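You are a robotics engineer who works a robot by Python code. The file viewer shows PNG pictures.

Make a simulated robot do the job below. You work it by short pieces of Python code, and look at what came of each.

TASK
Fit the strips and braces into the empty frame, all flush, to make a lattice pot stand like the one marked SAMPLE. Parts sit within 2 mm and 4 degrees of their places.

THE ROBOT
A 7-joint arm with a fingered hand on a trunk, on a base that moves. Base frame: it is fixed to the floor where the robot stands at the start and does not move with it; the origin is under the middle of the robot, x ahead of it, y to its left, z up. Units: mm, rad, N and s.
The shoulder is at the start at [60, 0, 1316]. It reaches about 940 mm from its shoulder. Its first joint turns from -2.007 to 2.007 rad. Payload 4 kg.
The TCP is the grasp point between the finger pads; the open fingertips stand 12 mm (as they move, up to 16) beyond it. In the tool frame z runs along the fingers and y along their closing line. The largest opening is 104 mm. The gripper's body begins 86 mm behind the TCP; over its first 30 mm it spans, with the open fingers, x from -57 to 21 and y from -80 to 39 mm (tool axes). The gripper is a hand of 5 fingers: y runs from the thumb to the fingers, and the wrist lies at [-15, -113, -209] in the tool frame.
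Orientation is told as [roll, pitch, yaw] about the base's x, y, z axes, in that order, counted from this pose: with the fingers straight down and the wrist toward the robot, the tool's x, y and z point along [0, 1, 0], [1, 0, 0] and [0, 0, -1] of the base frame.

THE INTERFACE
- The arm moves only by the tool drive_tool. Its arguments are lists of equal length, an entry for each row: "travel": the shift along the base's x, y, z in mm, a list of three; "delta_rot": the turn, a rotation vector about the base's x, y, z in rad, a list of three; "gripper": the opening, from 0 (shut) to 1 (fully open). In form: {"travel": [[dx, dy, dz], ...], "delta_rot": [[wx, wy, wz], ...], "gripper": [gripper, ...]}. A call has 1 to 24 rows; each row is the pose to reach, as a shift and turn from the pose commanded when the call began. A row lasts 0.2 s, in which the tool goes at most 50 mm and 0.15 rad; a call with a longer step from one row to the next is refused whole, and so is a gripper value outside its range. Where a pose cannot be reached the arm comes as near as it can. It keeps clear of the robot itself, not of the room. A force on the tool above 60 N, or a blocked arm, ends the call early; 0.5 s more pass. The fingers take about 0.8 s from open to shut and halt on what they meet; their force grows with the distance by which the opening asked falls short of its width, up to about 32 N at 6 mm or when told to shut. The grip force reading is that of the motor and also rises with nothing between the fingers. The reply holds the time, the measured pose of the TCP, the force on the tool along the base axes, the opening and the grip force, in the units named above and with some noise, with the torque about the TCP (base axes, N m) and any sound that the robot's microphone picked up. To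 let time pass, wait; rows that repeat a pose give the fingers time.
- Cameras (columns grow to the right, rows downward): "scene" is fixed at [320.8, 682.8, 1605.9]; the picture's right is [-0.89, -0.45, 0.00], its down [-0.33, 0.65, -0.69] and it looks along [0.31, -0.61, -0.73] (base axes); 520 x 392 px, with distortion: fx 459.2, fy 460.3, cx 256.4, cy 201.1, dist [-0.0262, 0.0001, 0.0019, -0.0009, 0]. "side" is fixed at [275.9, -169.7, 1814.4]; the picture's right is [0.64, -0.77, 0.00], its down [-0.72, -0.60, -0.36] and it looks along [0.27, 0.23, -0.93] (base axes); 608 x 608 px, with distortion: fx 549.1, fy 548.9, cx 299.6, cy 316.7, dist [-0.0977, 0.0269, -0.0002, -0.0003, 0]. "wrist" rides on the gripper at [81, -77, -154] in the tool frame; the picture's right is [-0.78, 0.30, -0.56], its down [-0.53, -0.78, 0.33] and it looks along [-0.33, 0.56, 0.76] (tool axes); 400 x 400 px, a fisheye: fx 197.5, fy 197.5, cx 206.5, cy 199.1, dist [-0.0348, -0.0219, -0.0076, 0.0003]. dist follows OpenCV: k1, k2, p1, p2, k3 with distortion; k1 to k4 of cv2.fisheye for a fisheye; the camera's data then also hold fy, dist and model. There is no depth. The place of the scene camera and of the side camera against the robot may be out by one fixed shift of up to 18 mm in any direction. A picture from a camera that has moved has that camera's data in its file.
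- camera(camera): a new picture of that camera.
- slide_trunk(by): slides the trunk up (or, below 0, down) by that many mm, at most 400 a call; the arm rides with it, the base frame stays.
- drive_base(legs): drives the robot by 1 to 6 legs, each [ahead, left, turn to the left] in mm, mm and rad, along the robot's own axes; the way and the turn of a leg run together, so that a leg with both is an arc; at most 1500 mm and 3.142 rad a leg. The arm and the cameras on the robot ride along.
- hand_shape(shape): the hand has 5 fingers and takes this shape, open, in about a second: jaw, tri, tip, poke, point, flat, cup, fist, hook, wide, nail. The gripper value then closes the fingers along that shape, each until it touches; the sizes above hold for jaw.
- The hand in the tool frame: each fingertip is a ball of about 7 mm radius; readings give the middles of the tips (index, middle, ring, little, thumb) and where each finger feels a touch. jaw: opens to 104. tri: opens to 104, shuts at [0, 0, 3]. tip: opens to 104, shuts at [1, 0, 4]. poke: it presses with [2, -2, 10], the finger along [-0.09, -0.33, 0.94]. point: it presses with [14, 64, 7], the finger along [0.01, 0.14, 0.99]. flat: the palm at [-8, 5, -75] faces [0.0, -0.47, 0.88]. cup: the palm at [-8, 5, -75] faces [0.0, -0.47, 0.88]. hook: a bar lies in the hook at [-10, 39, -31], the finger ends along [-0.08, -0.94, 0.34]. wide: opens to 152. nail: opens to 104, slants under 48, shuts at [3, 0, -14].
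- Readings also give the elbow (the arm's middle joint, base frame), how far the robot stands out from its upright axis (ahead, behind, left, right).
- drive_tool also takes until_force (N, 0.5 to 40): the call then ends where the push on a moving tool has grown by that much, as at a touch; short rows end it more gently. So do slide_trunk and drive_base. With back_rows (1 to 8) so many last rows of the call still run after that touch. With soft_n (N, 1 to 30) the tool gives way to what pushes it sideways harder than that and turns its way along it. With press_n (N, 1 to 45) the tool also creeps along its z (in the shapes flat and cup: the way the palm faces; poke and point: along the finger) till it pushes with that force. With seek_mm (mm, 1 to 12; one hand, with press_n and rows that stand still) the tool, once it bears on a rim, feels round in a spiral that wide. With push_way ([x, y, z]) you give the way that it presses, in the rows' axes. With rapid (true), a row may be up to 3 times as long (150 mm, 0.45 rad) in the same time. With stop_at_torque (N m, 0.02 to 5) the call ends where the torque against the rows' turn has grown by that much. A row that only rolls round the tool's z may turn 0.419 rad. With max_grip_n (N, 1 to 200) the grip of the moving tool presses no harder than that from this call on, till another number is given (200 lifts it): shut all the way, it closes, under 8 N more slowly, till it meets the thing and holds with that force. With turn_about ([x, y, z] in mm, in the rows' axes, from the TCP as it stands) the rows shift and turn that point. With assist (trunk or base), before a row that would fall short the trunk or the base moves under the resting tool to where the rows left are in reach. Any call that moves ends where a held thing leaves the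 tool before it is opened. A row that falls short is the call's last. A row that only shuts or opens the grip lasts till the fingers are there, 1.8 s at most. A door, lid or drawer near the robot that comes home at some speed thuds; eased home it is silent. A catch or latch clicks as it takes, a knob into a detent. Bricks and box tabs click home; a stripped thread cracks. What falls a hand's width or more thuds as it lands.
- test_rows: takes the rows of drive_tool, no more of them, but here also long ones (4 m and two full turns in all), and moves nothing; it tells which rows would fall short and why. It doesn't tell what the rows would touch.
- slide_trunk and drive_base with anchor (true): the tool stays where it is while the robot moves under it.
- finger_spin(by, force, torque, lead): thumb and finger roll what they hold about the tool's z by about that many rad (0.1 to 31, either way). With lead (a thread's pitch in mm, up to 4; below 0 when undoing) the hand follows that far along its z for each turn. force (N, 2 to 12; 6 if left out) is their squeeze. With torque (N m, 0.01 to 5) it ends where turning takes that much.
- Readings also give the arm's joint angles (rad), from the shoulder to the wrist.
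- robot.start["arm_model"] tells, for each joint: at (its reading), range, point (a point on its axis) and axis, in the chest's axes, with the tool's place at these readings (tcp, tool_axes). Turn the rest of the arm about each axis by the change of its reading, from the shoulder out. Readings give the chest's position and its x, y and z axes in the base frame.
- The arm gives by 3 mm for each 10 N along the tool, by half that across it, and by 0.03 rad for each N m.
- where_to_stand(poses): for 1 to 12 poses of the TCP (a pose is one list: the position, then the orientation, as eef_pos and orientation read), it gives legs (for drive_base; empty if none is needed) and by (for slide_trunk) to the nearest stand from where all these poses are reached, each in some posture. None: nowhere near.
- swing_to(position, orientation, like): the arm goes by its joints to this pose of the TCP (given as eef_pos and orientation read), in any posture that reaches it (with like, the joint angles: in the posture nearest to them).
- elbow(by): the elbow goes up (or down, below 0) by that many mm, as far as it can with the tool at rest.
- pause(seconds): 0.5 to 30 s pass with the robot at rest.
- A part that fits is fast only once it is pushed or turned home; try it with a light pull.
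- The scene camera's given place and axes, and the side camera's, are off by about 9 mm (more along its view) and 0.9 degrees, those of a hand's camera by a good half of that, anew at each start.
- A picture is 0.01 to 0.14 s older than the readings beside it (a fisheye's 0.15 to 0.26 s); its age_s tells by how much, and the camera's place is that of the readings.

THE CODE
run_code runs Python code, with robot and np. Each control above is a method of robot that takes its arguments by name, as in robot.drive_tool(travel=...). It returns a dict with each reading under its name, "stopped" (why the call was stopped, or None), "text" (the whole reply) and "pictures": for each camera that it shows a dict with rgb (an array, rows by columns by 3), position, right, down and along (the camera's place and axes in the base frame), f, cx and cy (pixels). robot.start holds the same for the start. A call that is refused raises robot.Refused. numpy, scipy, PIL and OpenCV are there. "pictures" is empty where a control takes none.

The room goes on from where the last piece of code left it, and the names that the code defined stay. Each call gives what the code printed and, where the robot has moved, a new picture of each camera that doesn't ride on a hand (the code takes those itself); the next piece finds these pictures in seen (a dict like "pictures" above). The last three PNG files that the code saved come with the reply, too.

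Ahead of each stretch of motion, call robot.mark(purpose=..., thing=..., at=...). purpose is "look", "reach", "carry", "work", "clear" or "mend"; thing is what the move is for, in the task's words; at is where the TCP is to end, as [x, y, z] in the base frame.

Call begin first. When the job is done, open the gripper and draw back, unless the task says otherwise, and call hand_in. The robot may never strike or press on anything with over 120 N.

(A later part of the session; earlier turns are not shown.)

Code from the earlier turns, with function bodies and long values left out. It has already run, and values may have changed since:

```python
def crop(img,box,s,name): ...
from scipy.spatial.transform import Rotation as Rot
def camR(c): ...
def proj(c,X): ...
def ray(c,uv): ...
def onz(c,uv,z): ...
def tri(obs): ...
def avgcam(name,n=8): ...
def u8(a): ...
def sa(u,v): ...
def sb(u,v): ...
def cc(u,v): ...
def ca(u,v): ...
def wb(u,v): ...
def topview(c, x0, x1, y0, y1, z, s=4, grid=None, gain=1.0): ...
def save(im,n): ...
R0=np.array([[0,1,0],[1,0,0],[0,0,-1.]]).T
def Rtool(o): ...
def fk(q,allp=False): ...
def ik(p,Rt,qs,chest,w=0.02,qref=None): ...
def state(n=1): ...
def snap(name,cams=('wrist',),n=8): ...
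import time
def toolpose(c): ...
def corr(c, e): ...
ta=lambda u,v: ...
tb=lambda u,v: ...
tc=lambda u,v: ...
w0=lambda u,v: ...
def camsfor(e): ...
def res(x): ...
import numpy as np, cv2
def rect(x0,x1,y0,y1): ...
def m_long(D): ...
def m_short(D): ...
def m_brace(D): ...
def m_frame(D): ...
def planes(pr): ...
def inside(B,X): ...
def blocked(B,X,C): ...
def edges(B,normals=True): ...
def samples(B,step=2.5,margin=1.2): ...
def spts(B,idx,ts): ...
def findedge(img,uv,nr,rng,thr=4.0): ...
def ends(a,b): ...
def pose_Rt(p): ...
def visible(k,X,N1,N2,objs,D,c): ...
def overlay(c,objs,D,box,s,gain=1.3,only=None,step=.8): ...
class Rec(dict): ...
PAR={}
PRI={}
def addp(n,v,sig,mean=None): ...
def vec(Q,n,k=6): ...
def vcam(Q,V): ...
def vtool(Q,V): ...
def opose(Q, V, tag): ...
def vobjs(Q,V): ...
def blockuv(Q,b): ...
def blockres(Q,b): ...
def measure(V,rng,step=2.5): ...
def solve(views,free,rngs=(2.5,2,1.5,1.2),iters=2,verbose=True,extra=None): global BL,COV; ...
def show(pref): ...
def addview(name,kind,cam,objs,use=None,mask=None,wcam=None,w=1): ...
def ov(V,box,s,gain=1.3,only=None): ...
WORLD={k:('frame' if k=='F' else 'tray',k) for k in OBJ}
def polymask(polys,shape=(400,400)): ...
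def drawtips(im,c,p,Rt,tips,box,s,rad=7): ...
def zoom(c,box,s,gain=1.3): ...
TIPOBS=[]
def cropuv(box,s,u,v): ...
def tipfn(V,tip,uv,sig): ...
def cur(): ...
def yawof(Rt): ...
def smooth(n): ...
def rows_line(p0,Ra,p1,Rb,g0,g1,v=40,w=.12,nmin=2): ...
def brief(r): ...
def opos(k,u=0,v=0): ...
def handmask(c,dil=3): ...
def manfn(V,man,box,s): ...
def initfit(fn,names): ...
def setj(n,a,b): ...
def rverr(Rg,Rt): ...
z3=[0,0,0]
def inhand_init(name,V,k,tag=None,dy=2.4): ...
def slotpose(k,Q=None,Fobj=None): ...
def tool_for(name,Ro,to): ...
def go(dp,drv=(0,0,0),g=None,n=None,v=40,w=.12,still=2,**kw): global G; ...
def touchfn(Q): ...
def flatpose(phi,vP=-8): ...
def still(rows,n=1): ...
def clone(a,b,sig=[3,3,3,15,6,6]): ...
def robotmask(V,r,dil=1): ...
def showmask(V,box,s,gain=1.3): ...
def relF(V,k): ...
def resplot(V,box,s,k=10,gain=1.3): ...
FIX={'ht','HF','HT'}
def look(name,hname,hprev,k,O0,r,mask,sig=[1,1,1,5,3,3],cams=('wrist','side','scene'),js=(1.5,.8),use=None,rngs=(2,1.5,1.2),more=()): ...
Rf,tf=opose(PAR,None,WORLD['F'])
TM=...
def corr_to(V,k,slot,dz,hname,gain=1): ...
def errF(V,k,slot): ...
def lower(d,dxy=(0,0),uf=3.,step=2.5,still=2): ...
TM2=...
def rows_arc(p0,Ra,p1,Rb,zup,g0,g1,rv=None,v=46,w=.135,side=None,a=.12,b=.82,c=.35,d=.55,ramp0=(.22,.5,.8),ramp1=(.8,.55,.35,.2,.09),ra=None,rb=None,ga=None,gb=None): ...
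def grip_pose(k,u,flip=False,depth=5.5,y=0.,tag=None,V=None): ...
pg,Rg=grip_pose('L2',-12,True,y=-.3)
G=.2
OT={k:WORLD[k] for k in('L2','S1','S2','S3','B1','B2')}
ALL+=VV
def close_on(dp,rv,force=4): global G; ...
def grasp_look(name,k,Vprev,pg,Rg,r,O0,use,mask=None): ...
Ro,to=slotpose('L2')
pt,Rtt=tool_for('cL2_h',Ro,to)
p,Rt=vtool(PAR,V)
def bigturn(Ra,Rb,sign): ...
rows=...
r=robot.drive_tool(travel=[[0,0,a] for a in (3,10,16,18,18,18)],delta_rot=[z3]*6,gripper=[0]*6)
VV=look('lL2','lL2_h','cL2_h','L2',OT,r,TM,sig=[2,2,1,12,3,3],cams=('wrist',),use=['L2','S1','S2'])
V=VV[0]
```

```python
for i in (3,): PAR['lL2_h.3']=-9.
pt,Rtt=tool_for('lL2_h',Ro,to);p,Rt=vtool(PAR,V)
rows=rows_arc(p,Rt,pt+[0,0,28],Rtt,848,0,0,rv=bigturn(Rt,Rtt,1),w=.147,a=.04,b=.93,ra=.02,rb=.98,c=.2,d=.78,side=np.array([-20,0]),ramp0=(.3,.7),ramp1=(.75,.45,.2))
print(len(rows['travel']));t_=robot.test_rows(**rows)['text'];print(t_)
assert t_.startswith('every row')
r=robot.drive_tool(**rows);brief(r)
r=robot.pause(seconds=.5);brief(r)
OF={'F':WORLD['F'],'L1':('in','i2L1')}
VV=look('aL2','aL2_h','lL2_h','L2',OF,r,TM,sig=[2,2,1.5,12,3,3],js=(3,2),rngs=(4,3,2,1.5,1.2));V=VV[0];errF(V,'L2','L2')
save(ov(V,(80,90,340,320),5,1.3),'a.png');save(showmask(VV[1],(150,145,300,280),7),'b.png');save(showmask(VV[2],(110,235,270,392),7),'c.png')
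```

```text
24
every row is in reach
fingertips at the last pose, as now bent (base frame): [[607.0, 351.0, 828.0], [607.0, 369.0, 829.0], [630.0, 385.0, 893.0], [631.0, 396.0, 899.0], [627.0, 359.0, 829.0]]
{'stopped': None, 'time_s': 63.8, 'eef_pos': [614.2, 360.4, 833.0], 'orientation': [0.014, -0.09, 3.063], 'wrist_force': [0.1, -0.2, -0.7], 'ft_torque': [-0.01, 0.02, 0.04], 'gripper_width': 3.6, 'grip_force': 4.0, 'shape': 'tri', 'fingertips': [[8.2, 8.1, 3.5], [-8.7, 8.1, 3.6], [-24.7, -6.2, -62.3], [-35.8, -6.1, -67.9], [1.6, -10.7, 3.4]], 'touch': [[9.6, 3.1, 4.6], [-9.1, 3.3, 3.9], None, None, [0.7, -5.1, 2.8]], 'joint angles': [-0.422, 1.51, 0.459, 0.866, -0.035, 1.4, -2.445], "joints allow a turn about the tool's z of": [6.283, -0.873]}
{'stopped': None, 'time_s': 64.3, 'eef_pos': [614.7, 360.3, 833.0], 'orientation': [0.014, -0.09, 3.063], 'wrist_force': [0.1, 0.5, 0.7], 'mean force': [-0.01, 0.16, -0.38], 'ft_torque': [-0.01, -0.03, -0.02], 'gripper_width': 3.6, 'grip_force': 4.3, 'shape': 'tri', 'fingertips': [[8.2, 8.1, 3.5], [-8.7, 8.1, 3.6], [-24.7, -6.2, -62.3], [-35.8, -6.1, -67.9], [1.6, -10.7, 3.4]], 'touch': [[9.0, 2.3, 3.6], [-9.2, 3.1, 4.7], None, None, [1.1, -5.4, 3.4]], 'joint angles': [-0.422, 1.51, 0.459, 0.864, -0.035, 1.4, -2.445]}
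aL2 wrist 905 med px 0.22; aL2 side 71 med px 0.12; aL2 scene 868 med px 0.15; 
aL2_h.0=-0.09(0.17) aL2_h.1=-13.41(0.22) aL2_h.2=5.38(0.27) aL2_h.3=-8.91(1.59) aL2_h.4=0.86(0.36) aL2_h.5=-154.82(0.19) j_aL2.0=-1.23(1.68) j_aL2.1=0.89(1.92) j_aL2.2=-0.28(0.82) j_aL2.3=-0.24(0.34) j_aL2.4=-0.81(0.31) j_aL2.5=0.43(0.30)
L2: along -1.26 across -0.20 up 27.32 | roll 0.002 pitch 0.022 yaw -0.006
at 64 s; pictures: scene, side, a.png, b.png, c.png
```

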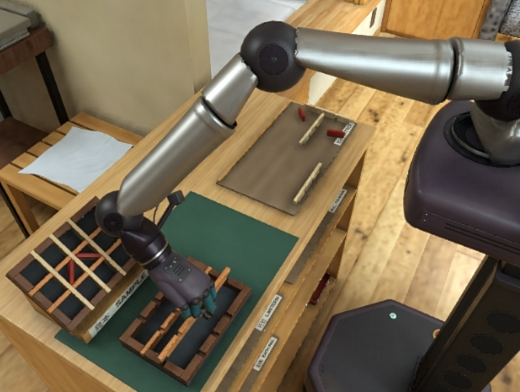

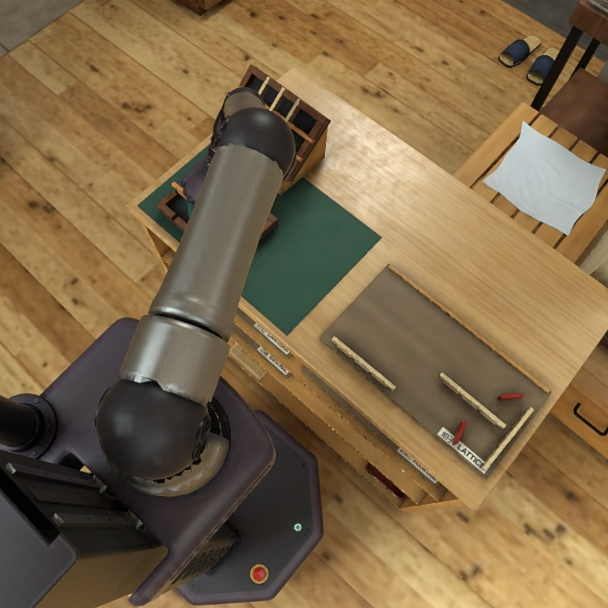

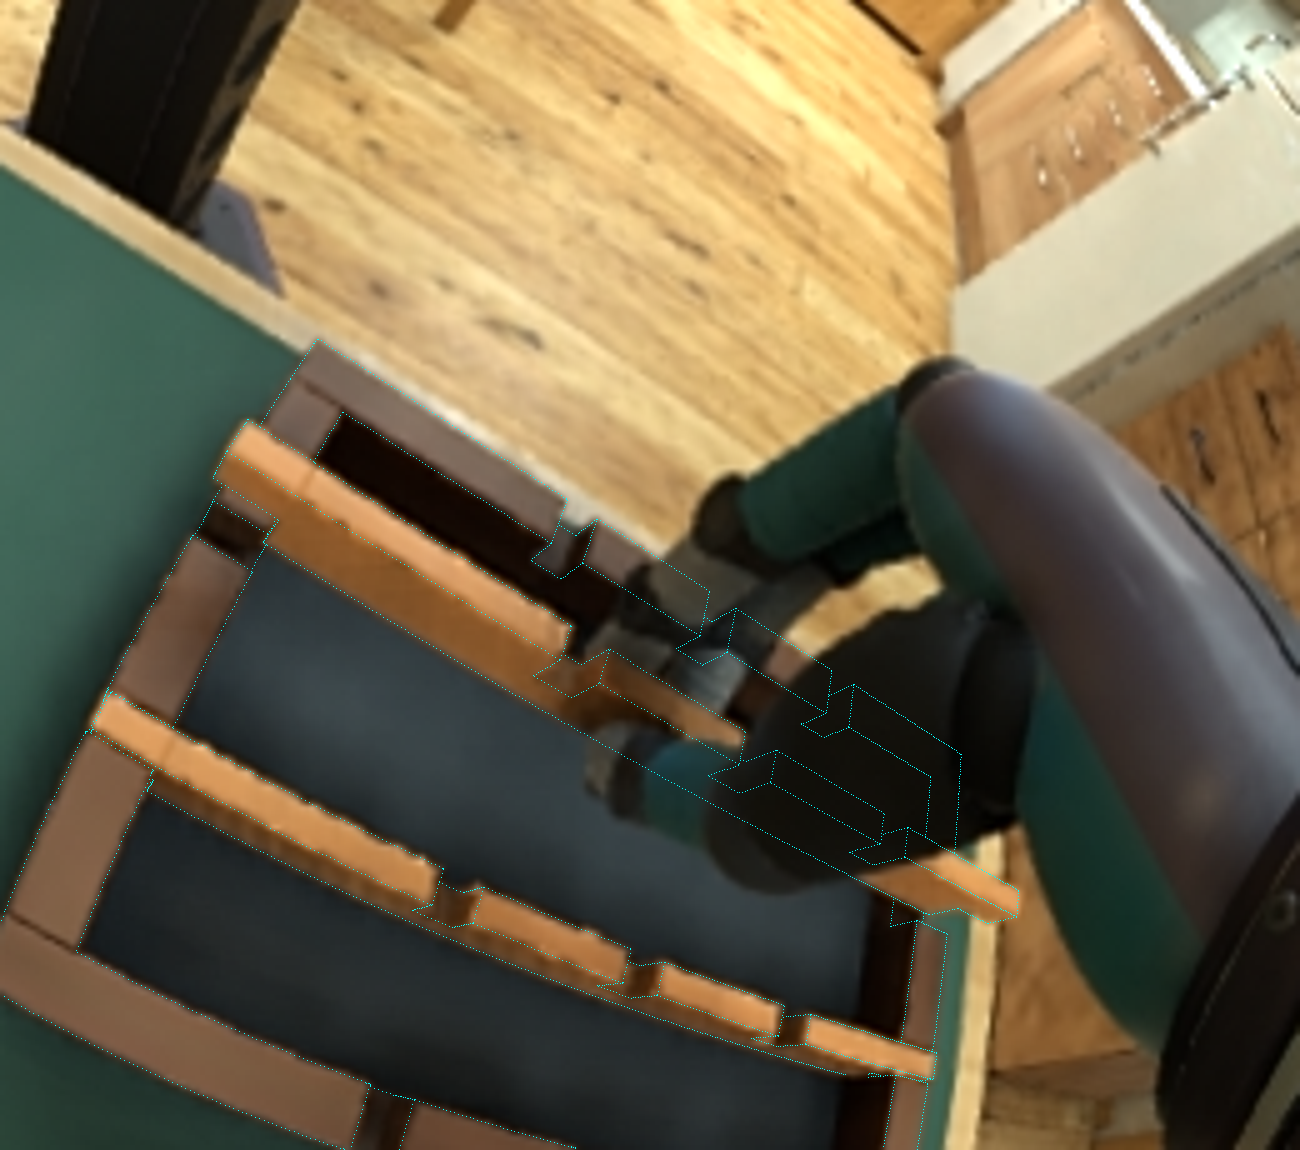

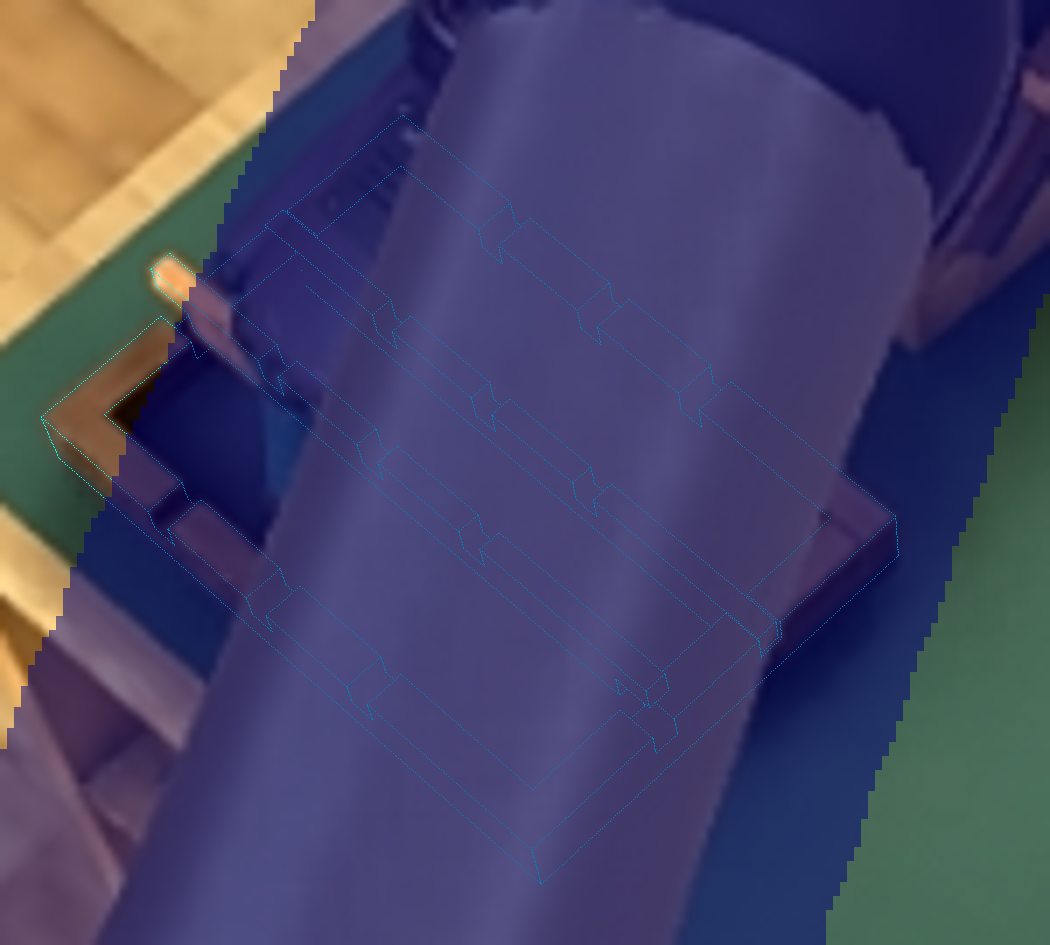

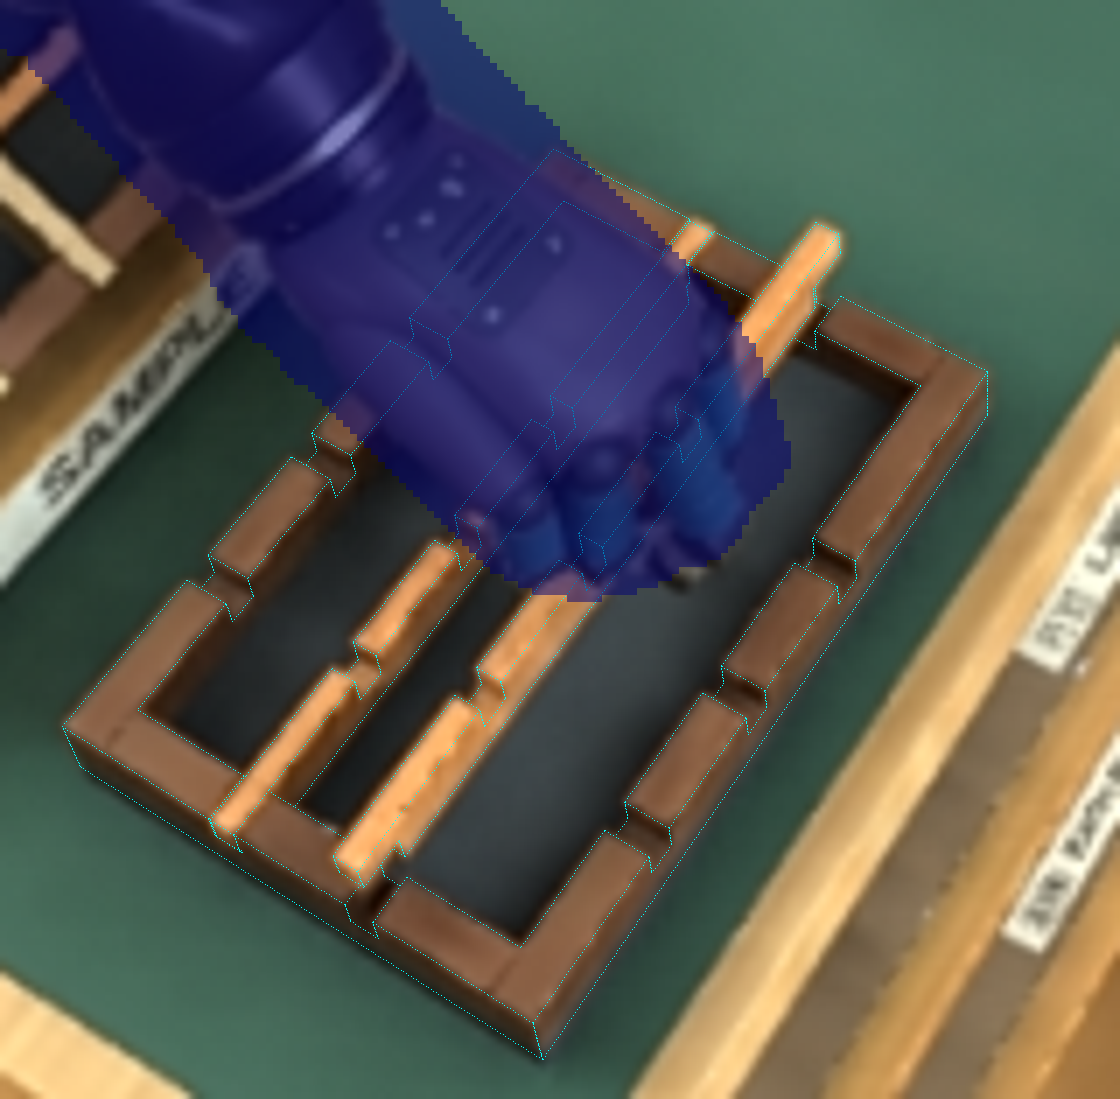

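```python
ALL+=VV
for V_ in ALL:
    if V_['kind']=='wrist' and V_['name'] not in('drop','base','trunk','hL1','start'): setj(V_['name'],1.,.7)
PRI['i2L1.2']=(0,3)
t=time.time();solve(ALL,lambda n:n not in FIX,rngs=(1.2,),iters=3,extra=TIPOBS+[touchfn],verbose=False);print(time.time()-t)
show(lambda n:not n.startswith(('j_','h2','hL1','hF','hU','fL1','cL2','lL2')));errF(V,'L2','L2')
dp,rv=corr_to(V,'L2','L2',21,'aL2_h');dp+=Rf@np.array([.2,0,0]);print(dp,rv)
r=go(dp,rv,n=3,still=3);print(r['eef_pos'],r['mean force'])
VV=look('bL2','bL2_h','aL2_h','L2',OF,r,TM,js=(2,1.5));V=VV[0];errF(V,'L2','L2')
```

```text
14.59293246269226
LL=215.64(0.34) LS=151.99(0.37) w=7.71(0.08) H=19.25(0.10) ws=8.88(0.15) tl=14.15(0.24) hn=9.63(0.12) hs=10.42(0.86) ht=9.60(0.00) n1=54.21(0.11) p=44.03(0.08) LB=49.53(1.07) wb=7.08(0.37) kb=4.61(0.85) HB=19.23(0.71) FL=215.41(0.28) FS=151.52(0.23) r=13.70(0.07) HF=19.20(0.00) HT=23.00(0.00) wf=8.87(0.11) hf=9.68(0.20) side.0=0.27(2.48) side.1=-0.52(2.16) side.2=5.83(1.09) side.3=2.24(2.84) side.4=7.66(2.05) side.5=-7.99(1.68) bias_side=-0.03(0.03) scene.0=2.59(1.47) scene.1=5.48(1.57) scene.2=15.86(1.35) scene.3=-0.89(1.73) scene.4=22.97(0.97) scene.5=-16.11(1.67) bias_scene=0.01(0.02) wrist.0=1.01(2.31) wrist.1=-3.97(2.66) wrist.2=-0.81(1.05) wrist.3=4.08(0.36) wrist.4=-6.08(0.39) wrist.5=0.21(0.51) bias_wrist=-0.06(0.02) zF=809.89(0.51) zT=787.09(0.53) L1.x=651.26(0.38) L1.y=-77.31(0.43) L1.a=116.11(0.15) L2.x=728.34(0.45) L2.y=-151.45(0.47) L2.a=-154.02(0.16) S1.x=579.15(0.36) S1.y=-68.21(0.44) S1.a=154.97(0.15) S2.x=654.04(0.49) S2.y=-269.69(0.59) S2.a=153.76(0.22) S3.x=638.13(0.72) S3.y=-362.37(0.61) S3.a=-5.73(0.31) B1.x=709.53(0.86) B1.y=-323.75(0.83) B1.a=-82.70(1.83) B2.x=589.76(0.72) B2.y=-286.36(0.58) B2.a=23.32(1.38) F.x=638.18(0.36) F.y=371.35(0.36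) F.a=152.35(0.10) in.f=-1.09(0.41) in.a=0.61(0.22) in.cx=-0.19(0.52) in.cy=0.38(0.45) in.k=0.25(0.16) uL1.0=0.25(0.16) uL1.1=-4.30(0.18) uL1.2=9.86(0.19) uL1.3=-0.12(0.75) uL1.4=-0.15(0.24) uL1.5=0.35(0.25) iL1.0=0.37(0.24) iL1.1=-21.82(0.32) iL1.2=0.80(0.61) iL1.3=-0.14(1.16) iL1.4=0.00(0.60) iL1.5=0.04(0.30) i2L1.0=0.08(0.21) i2L1.1=-21.80(0.13) i2L1.2=0.07(0.35) i2L1.3=-0.26(1.02) i2L1.4=-0.25(0.48) i2L1.5=-0.03(0.17) aL2_h.0=-0.09(0.32) aL2_h.1=-13.32(0.35) aL2_h.2=5.45(0.51) aL2_h.3=-8.98(1.61) aL2_h.4=0.97(0.36) aL2_h.5=-154.78(0.21)
L2: along -1.04 across -0.25 up 27.09 | roll 0.001 pitch 0.022 yaw -0.006
[-0.099  1.362 -6.383] [ 0.022 -0.002  0.006]
[616.0, 361.8, 825.5] [0.19, 0.12, -0.46]
bL2 wrist 854 med px 0.19; bL2 side 105 med px 0.14; bL2 scene 865 med px 0.13; 
bL2_h.0=0.02(0.16) bL2_h.1=-13.31(0.20) bL2_h.2=5.34(0.27) bL2_h.3=-9.00(1.54) bL2_h.4=0.78(0.35) bL2_h.5=-154.80(0.19) j_bL2.0=-0.50(1.32) j_bL2.1=0.71(1.49) j_bL2.2=-0.91(0.75) j_bL2.3=-1.40(0.26) j_bL2.4=0.22(0.24) j_bL2.5=0.22(0.25)
L2: along -0.52 across -0.85 up 21.51 | roll -0.000 pitch 0.001 yaw 0.001
at 66 s; pictures: scene, side
```

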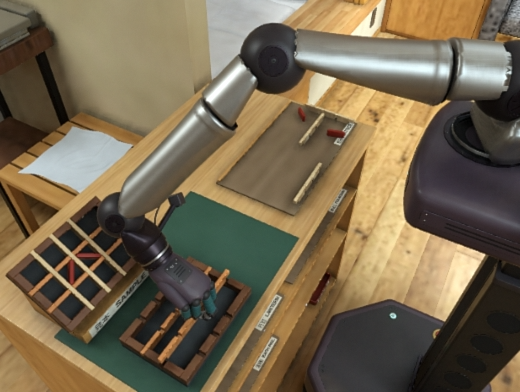

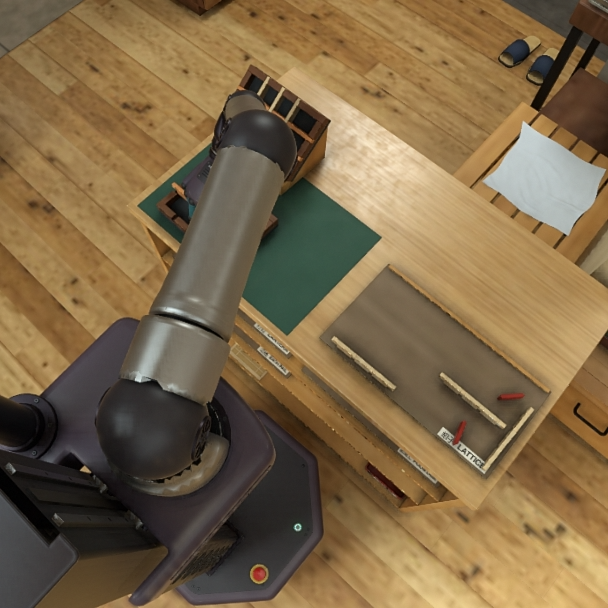

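```python
def insert_rows(dxy,d,rv=(0,0,0),first=1.2,step=3.,still=2,uf=3.):
    n=int(np.ceil((d-first)/step));zs=[first*.4,first]+[first+(d-first)*(i+1)/n for i in range(n)]+[d]*still
    T=[[float(dxy[0]),float(dxy[1]),-float(z)] for z in zs];W=[list(map(float,rv))]*len(T)
    return robot.drive_tool(travel=T,delta_rot=W,gripper=[G]*len(T),until_force=uf)
dp,rv=corr_to(V,'L2','L2',12,'bL2_h');print(dp)
r=insert_rows(dp[:2],-dp[2],still=3);print(r['stopped'],r['eef_pos'],r.get('mean force'))
VV=look('dL2','dL2_h','bL2_h','L2',OF,r,TM,js=(2,1.5),rngs=(3,2,1.5,1.2));V=VV[0];errF(V,'L2','L2')
save(ov(V,(80,90,340,320),5,1.3),'a.png')
```

```text
[-0.837  0.568 -9.526]
stopped in row 7: the force on the tool changed by as much as was asked; the commanded pose now lies on the row's line, as far along as the tool got [615.4, 361.4, 818.1] [-0.54, -0.47, 2.76]
dL2 wrist 823 med px 0.23; dL2 side 99 med px 0.16; dL2 scene 860 med px 0.13; 
dL2_h.0=-0.06(0.21) dL2_h.1=-12.99(0.23) dL2_h.2=5.80(0.36) dL2_h.3=-8.50(1.82) dL2_h.4=-2.29(0.53) dL2_h.5=-152.57(0.27) j_dL2.0=0.05(1.32) j_dL2.1=0.71(1.48) j_dL2.2=0.23(0.73) j_dL2.3=0.88(0.25) j_dL2.4=0.00(0.23) j_dL2.5=-2.30(0.24)
L2: along 0.06 across 0.43 up 14.04 | roll 0.004 pitch -0.030 yaw 0.021
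at 67 s; pictures: scene, side, a.png
```

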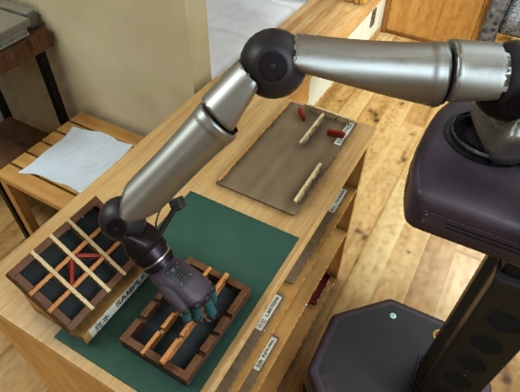

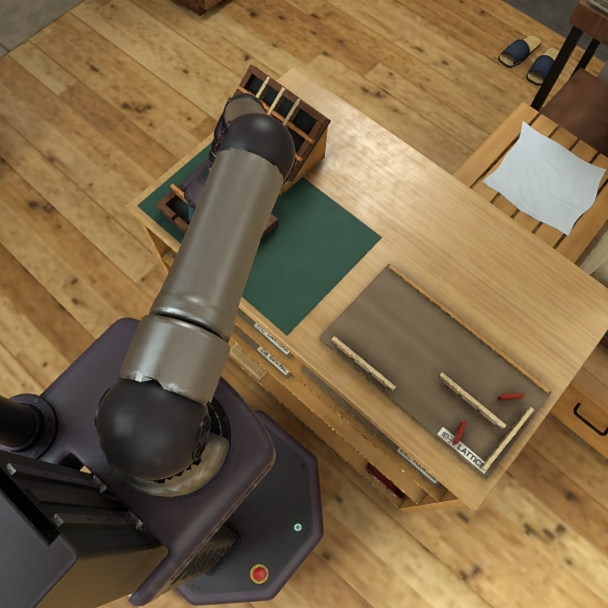

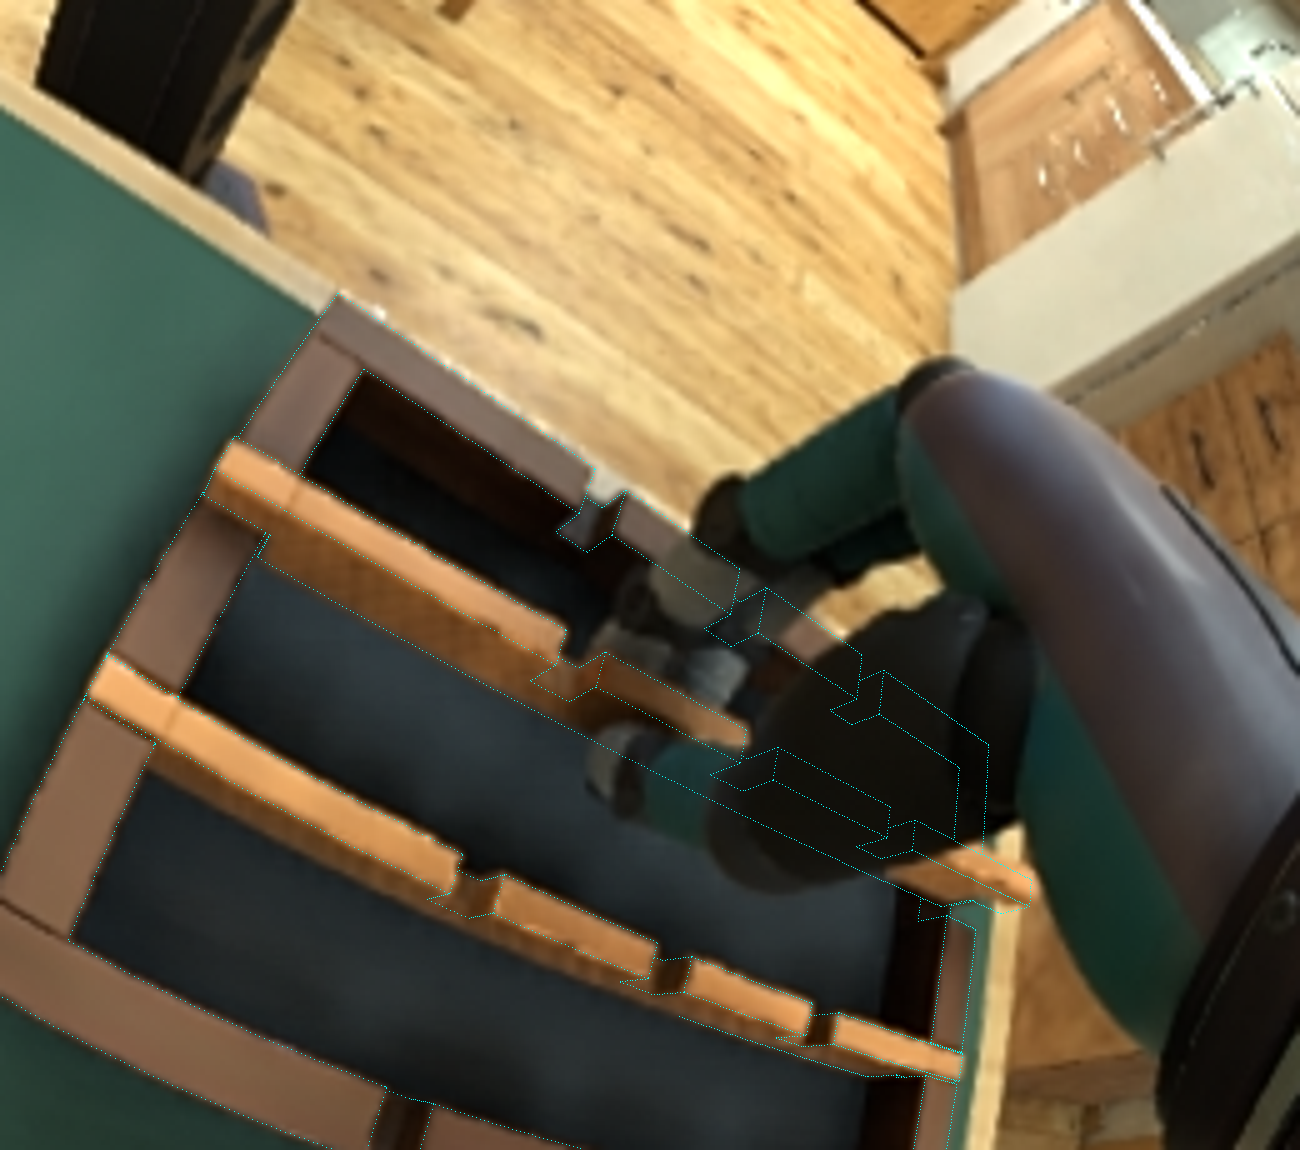

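```python
r=robot.pause(seconds=.5);brief(r)
VV=look('eL2','eL2_h','dL2_h','L2',OF,r,TM,sig=[2,2,2,8,5,5],js=(2,1.5),rngs=(3,2,1.5,1.2));V=VV[0];e,a=errF(V,'L2','L2')
def ends_(V,k,slot,L):
    Ro,to=slotpose(slot,Fobj=V['objs']['F']);R,t=opose(PAR,V,V['objs'][k])
    for s in (1,-1): print('end',s,'body bottom corner',(Ro.T@(t+R@np.array([s*(L/2-PAR['tl']),0,-PAR['H']])-to)).round(2),'tenon underside',(Ro.T@(t+R@np.array([s*(L/2-7),0,-PAR['ht']])-to)).round(2))
ends_(V,'L2','L2',PAR['LL']);print('inner half length',PAR['FL']/2-PAR['r'])
save(ov(V,(80,90,340,320),5,1.3),'a.png');save(np.hstack([zoom(VV[2]['cam'],(145,330,185,375),15),zoom(VV[2]['cam'],(205,255,245,300),15)]),'b.png');save(np.hstack([zoom(V['cam'],(110,165,160,215),12),zoom(V['cam'],(245,245,295,295),12)]),'c.png')
```

```text
{'stopped': None, 'time_s': 68.0, 'eef_pos': [615.4, 361.4, 818.1], 'orientation': [-0.005, -0.087, 3.074], 'wrist_force': [-0.1, -0.3, 1.4], 'mean force': [-0.38, -1.07, 0.74], 'ft_torque': [-0.01, 0.02, -0.01], 'gripper_width': 3.7, 'grip_force': 4.6, 'shape': 'tri', 'fingertips': [[8.2, 8.1, 3.5], [-8.7, 8.1, 3.6], [-24.7, -6.2, -62.3], [-35.8, -6.1, -67.9], [-0.5, -10.7, 2.7]], 'touch': [[8.5, 2.2, 4.0], [-9.0, 4.2, 3.2], None, None, [0.9, -4.9, 2.8]], 'joint angles': [-0.424, 1.539, 0.463, 0.845, -0.04, 1.382, -2.47]}
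eL2 wrist 838 med px 0.19; eL2 side 100 med px 0.13; eL2 scene 866 med px 0.13; 
eL2_h.0=0.43(0.18) eL2_h.1=-12.95(0.23) eL2_h.2=6.49(0.30) eL2_h.3=-8.47(1.74) eL2_h.4=-3.67(0.40) eL2_h.5=-151.82(0.20) j_eL2.0=-0.10(1.32) j_eL2.1=0.51(1.48) j_eL2.2=0.19(0.73) j_eL2.3=0.91(0.25) j_eL2.4=0.06(0.23) j_eL2.5=-2.12(0.24)
L2: along 0.08 across 0.79 up 15.02 | roll 0.004 pitch -0.045 yaw 0.027
end 1 body bottom corner [94.48  3.41 -0.04] tenon underside [101.18   3.56   9.92]
end -1 body bottom corner [-92.61  -1.63  -8.38] tenon underside [-100.18   -1.87    0.95]
inner half length 94.00497014572319
at 68 s; pictures: scene, side, a.png, b.png, c.png
```

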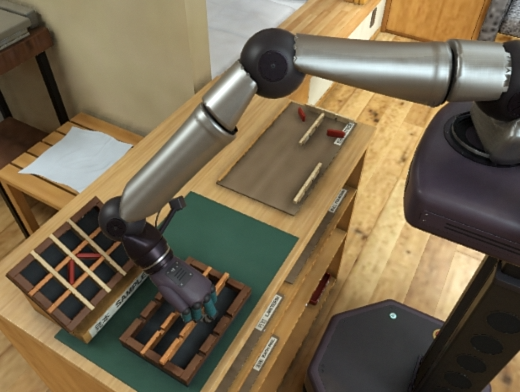

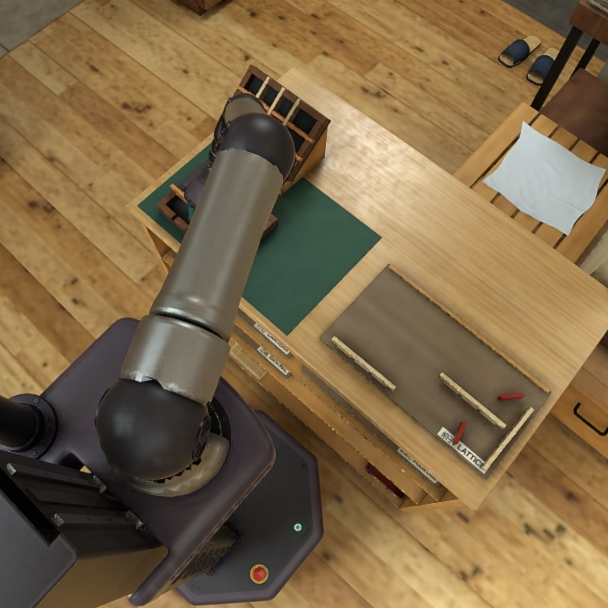

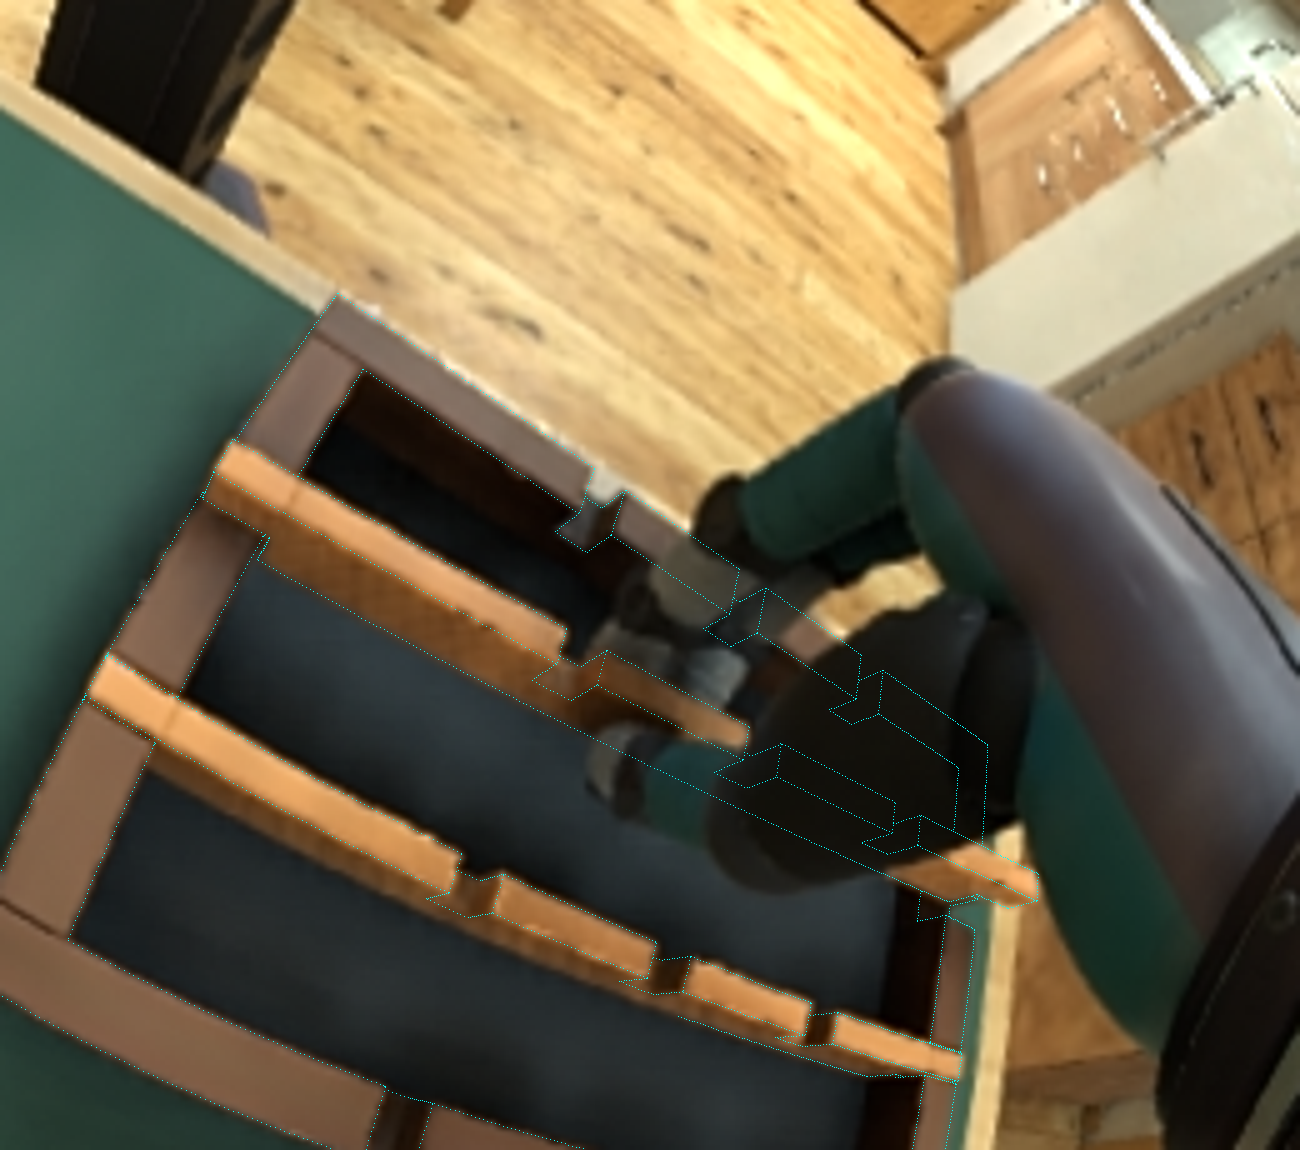

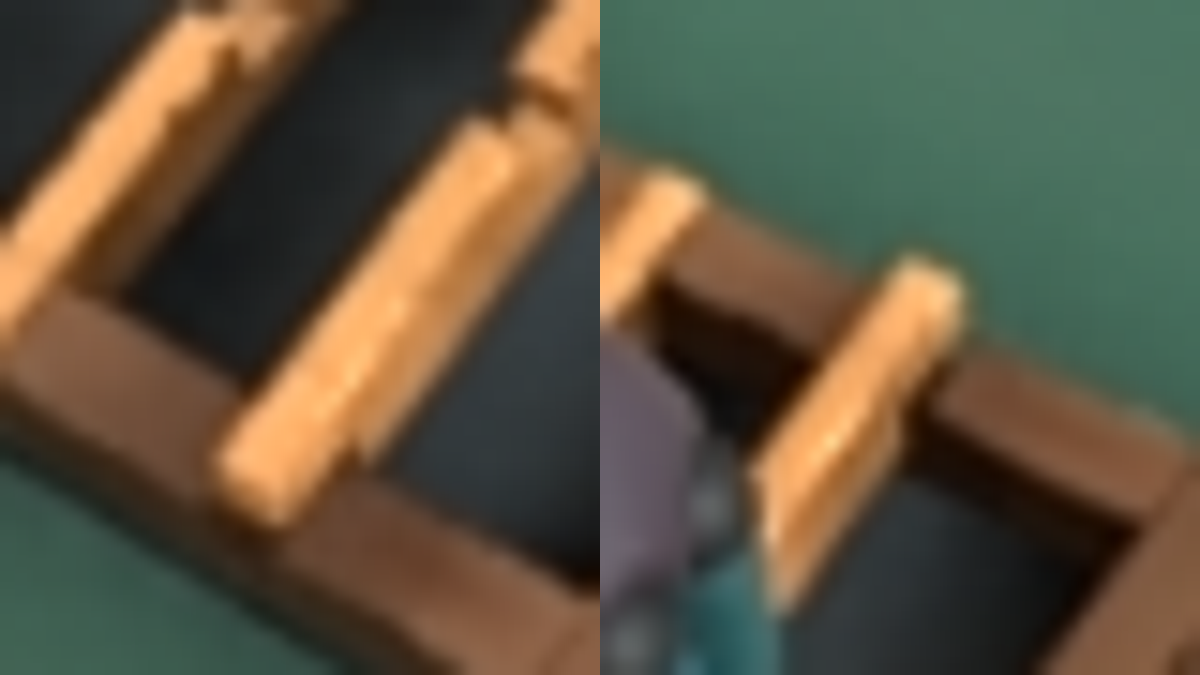

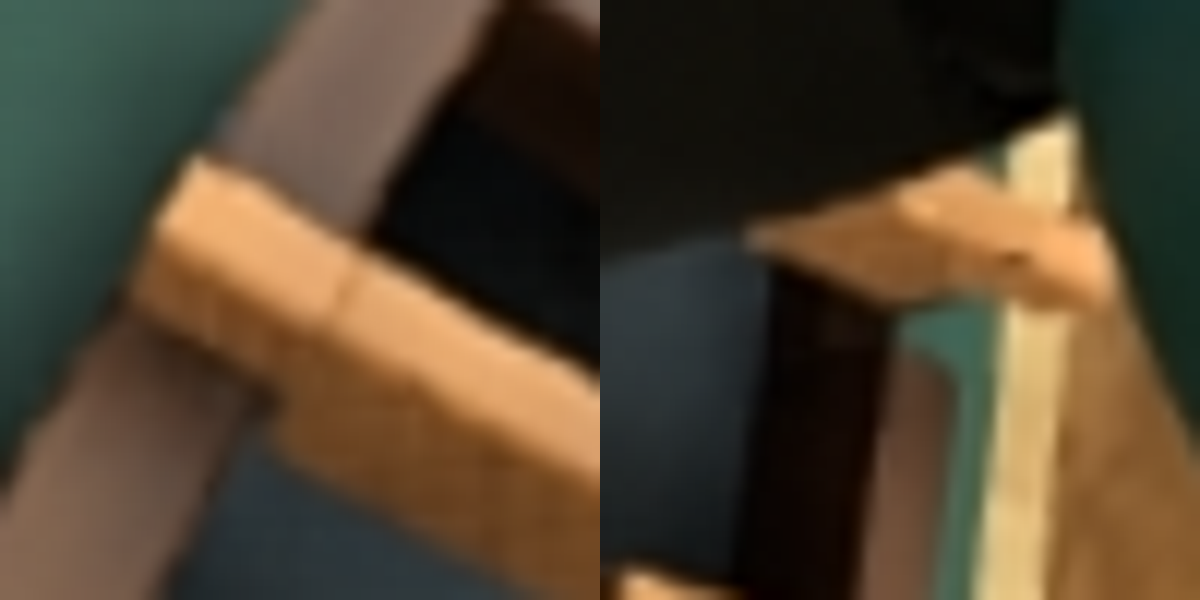

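```python
def corr_pose(V,slot,hname,e=(0,0,0),a=(0,0,0)):
    Ro,to=slotpose(slot,Fobj=V['objs']['F']);pt,Rtt=tool_for(hname,Ro@Rot.from_euler('xyz',a).as_matrix(),to+Ro@np.array(e,float));p,Rt=vtool(PAR,V);return pt-p,rverr(Rtt,Rt)
robot.mark(purpose='mend',thing='long strip',at=[float(x) for x in pt])
dp,rv=corr_pose(V,'L2','eL2_h',(-.8,0,16.3),(0,-.042,0));print(dp,rv)
s=[(0,.8),(.5,1),(1,1),(1,1),(1,1),(1,1)]
r=robot.drive_tool(travel=[[float(dp[0]*a),float(dp[1]*a),float(dp[2]*b)] for a,b in s],delta_rot=[list(map(float,rv*a)) for a,b in s],gripper=[0]*6);print(r['eef_pos'],r['mean force'])
VV=look('fL2','fL2_h','eL2_h','L2',OF,r,TM,sig=[2,2,2,8,5,5],js=(2,1.5),rngs=(3,2,1.5,1.2));V=VV[0];e,a=errF(V,'L2','L2');ends_(V,'L2','L2',PAR['LL'])
```

```text
[ 0.427 -0.897  1.306] [-0.003 -0.004 -0.027]
[616.2, 359.5, 819.4] [0.19, -0.27, -0.18]
fL2 wrist 837 med px 0.21; fL2 side 123 med px 0.13; fL2 scene 871 med px 0.12; 
fL2_h.0=0.41(0.17) fL2_h.1=-13.11(0.22) fL2_h.2=6.38(0.29) fL2_h.3=-8.36(1.74) fL2_h.4=-2.76(0.38) fL2_h.5=-151.43(0.20) j_fL2.0=0.01(1.32) j_fL2.1=1.02(1.48) j_fL2.2=-0.77(0.73) j_fL2.3=-0.74(0.25) j_fL2.4=0.40(0.23) j_fL2.5=-0.15(0.24)
L2: along -0.98 across 0.22 up 16.03 | roll 0.005 pitch -0.035 yaw 0.006
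end 1 body bottom corner [93.3   0.94  0.04] tenon underside [100.11   0.93   9.94]
end -1 body bottom corner [-93.93  -0.27  -6.47] tenon underside [-101.41   -0.37    2.93]
at 69 s; pictures: scene, side
```

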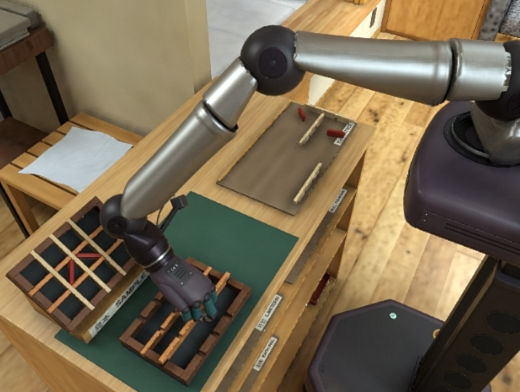

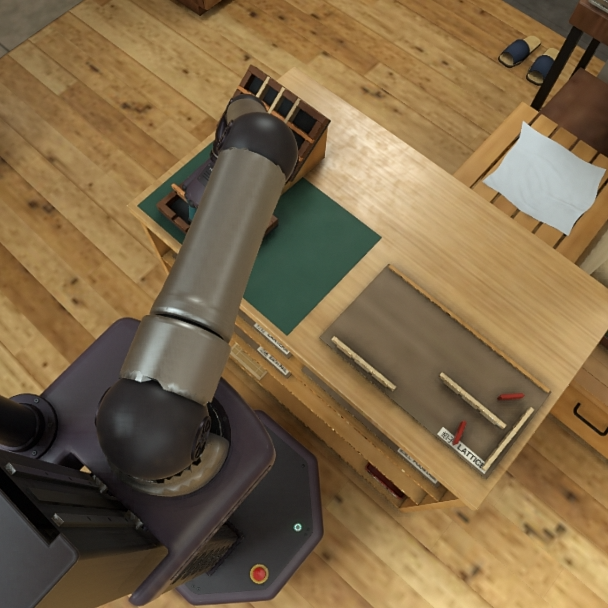

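```python
robot.mark(purpose='carry',thing='long strip',at=[float(x) for x in pt])
dp,rv=corr_pose(V,'L2','fL2_h',(-.25,0,11.8));print(dp,rv)
r=go(dp,rv,n=3,still=3);print(r['eef_pos'],r['mean force'])
VV=look('gL2b','gL2_h','fL2_h','L2',OF,r,TM,sig=[2,2,2,8,5,5],js=(2,1.5),rngs=(3,2,1.5,1.2));V=VV[0];e,a=errF(V,'L2','L2');ends_(V,'L2','L2',PAR['LL'])
```

```text
[ 0.194  0.514 -3.774] [-0.035 -0.004 -0.007]
[616.3, 360.1, 814.3] [0.4, -0.31, -0.09]
gL2b wrist 830 med px 0.19; gL2b side 104 med px 0.12; gL2b scene 862 med px 0.12; 
gL2_h.0=0.31(0.16) gL2_h.1=-13.07(0.23) gL2_h.2=6.20(0.28) gL2_h.3=-8.65(1.80) gL2_h.4=-1.83(0.36) gL2_h.5=-151.86(0.19) j_gL2b.0=-1.58(1.32) j_gL2b.1=0.86(1.49) j_gL2b.2=-1.79(0.72) j_gL2b.3=-0.95(0.25) j_gL2b.4=-1.72(0.23) j_gL2b.5=-0.62(0.23)
L2: along -0.73 across -0.15 up 11.16 | roll -0.005 pitch 0.012 yaw -0.005
end 1 body bottom corner [92.7  -0.72 -9.25] tenon underside [99.96 -0.71  0.32]
end -1 body bottom corner [-94.63   0.23  -6.95] tenon underside [-101.66    0.31    2.79]
at 71 s; pictures: scene, side
```

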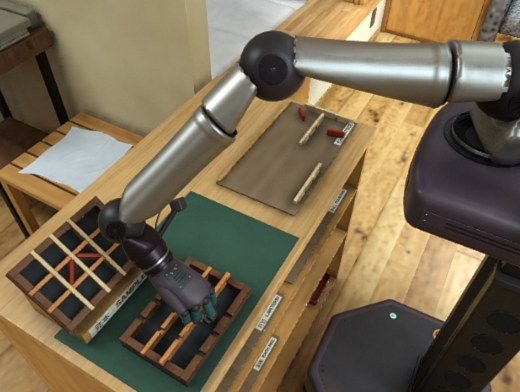

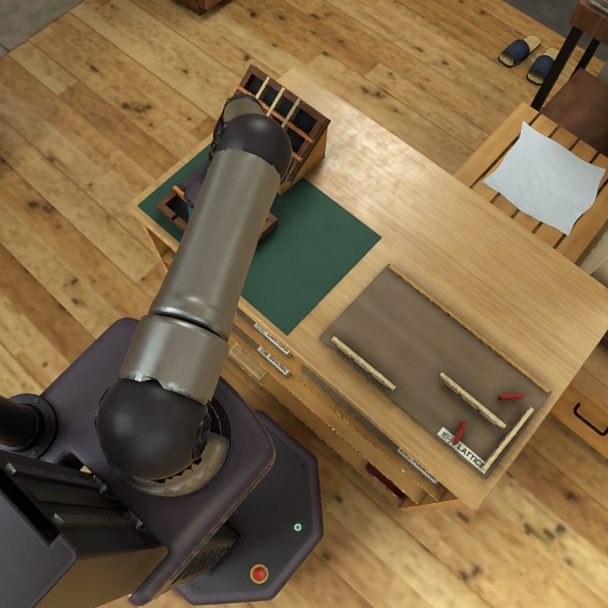

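```python
dp,rv=corr_pose(V,'L2','gL2_h',(.15,0,11.0),(0,.010,0));print(dp,rv)
r=go(dp,rv,n=2,still=3);print(r['eef_pos'],r['mean force'])
VV=look('hL2b','hL2_h','gL2_h','L2',OF,r,TM,js=(2,1.5));V=VV[0];e,a=errF(V,'L2','L2');ends_(V,'L2','L2',PAR['LL'])
```

```text
[-0.072  0.893 -0.181] [0.003 0.005 0.005]
[614.9, 362.3, 814.6] [0.28, -0.02, -0.51]
hL2b wrist 830 med px 0.19; hL2b side 94 med px 0.16; hL2b scene 873 med px 0.12; 
hL2_h.0=0.25(0.16) hL2_h.1=-12.91(0.22) hL2_h.2=6.26(0.27) hL2_h.3=-8.41(1.72) hL2_h.4=-2.11(0.36) hL2_h.5=-152.04(0.18) j_hL2b.0=-1.27(1.32) j_hL2b.1=1.27(1.49) j_hL2b.2=0.47(0.72) j_hL2b.3=-0.19(0.25) j_hL2b.4=0.63(0.23) j_hL2b.5=0.12(0.23)
L2: along -0.02 across -0.36 up 11.20 | roll -0.003 pitch 0.010 yaw -0.007
end 1 body bottom corner [93.46 -1.11 -8.95] tenon underside [100.7   -1.13   0.64]
end -1 body bottom corner [-93.87   0.25  -7.16] tenon underside [-100.93    0.33    2.56]
at 72 s; pictures: scene, side
```

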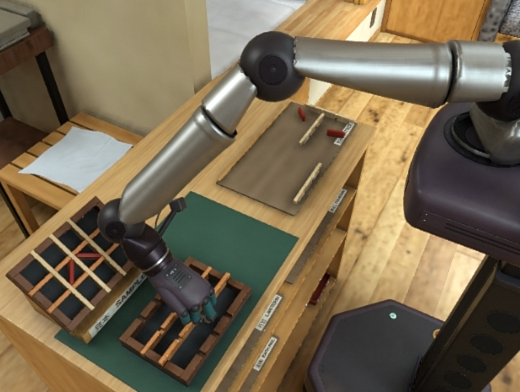

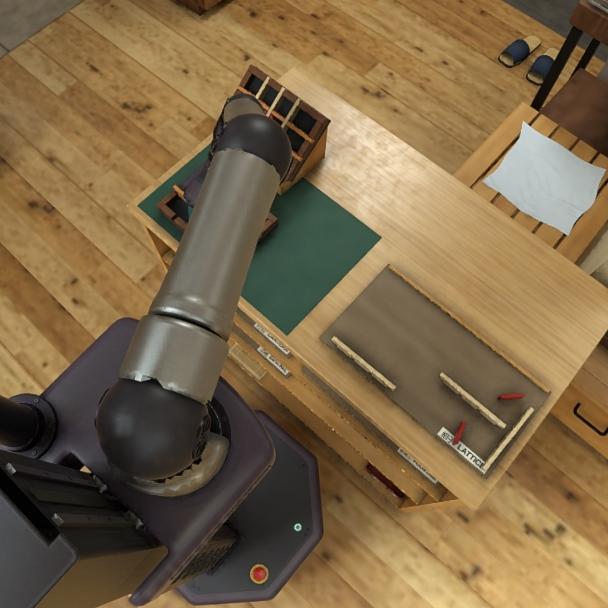

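```python
dxy=(Rf@np.array([.05,.45,0]))[:2];rv=[0,0,.009]
zs=[0,0,1,2.5,4.5,7,9.5,12,12,12]
r=robot.drive_tool(travel=[[float(dxy[0]),float(dxy[1]),-z] for z in zs],delta_rot=[rv]*len(zs),gripper=[0]*len(zs),until_force=3);print(r['stopped'],r['eef_pos'],r.get('mean force'))
r=robot.pause(seconds=.5);print(r['eef_pos'],r['mean force'])
VV=look('iL2v','iL2_h','hL2_h','L2',OF,r,TM,sig=[2,2,2,8,5,5],js=(2,1.5),rngs=(3,2,1.5,1.2));V=VV[0];e,a=errF(V,'L2','L2');ends_(V,'L2','L2',PAR['LL'])
save(ov(V,(80,90,340,320),5,1.3),'a.png')
```

```text
stopped in row 8: the force on the tool changed by as much as was asked; the commanded pose now lies on the row's line, as far along as the tool got [614.8, 362.9, 807.5] None
[615.0, 363.0, 807.9] [0.33, 0.1, -0.64]
iL2v wrist 841 med px 0.23; iL2v side 110 med px 0.15; iL2v scene 863 med px 0.12; 
iL2_h.0=0.15(0.17) iL2_h.1=-11.78(0.23) iL2_h.2=8.12(0.29) iL2_h.3=-8.28(1.65) iL2_h.4=-7.15(0.38) iL2_h.5=-151.97(0.20) j_iL2v.0=-1.57(1.31) j_iL2v.1=1.91(1.46) j_iL2v.2=-0.79(0.69) j_iL2v.3=-0.13(0.23) j_iL2v.4=-0.15(0.22) j_iL2v.5=0.21(0.22)
L2: along 0.13 across 0.17 up 5.34 | roll 0.004 pitch -0.047 yaw -0.002
end 1 body bottom corner [94.6   0.03 -9.5 ] tenon underside [101.29  -0.02   0.48]
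end -1 body bottom corner [-92.54   0.46 -18.28] tenon underside [-100.13    0.44   -8.97]
at 75 s; pictures: scene, side, a.png
```

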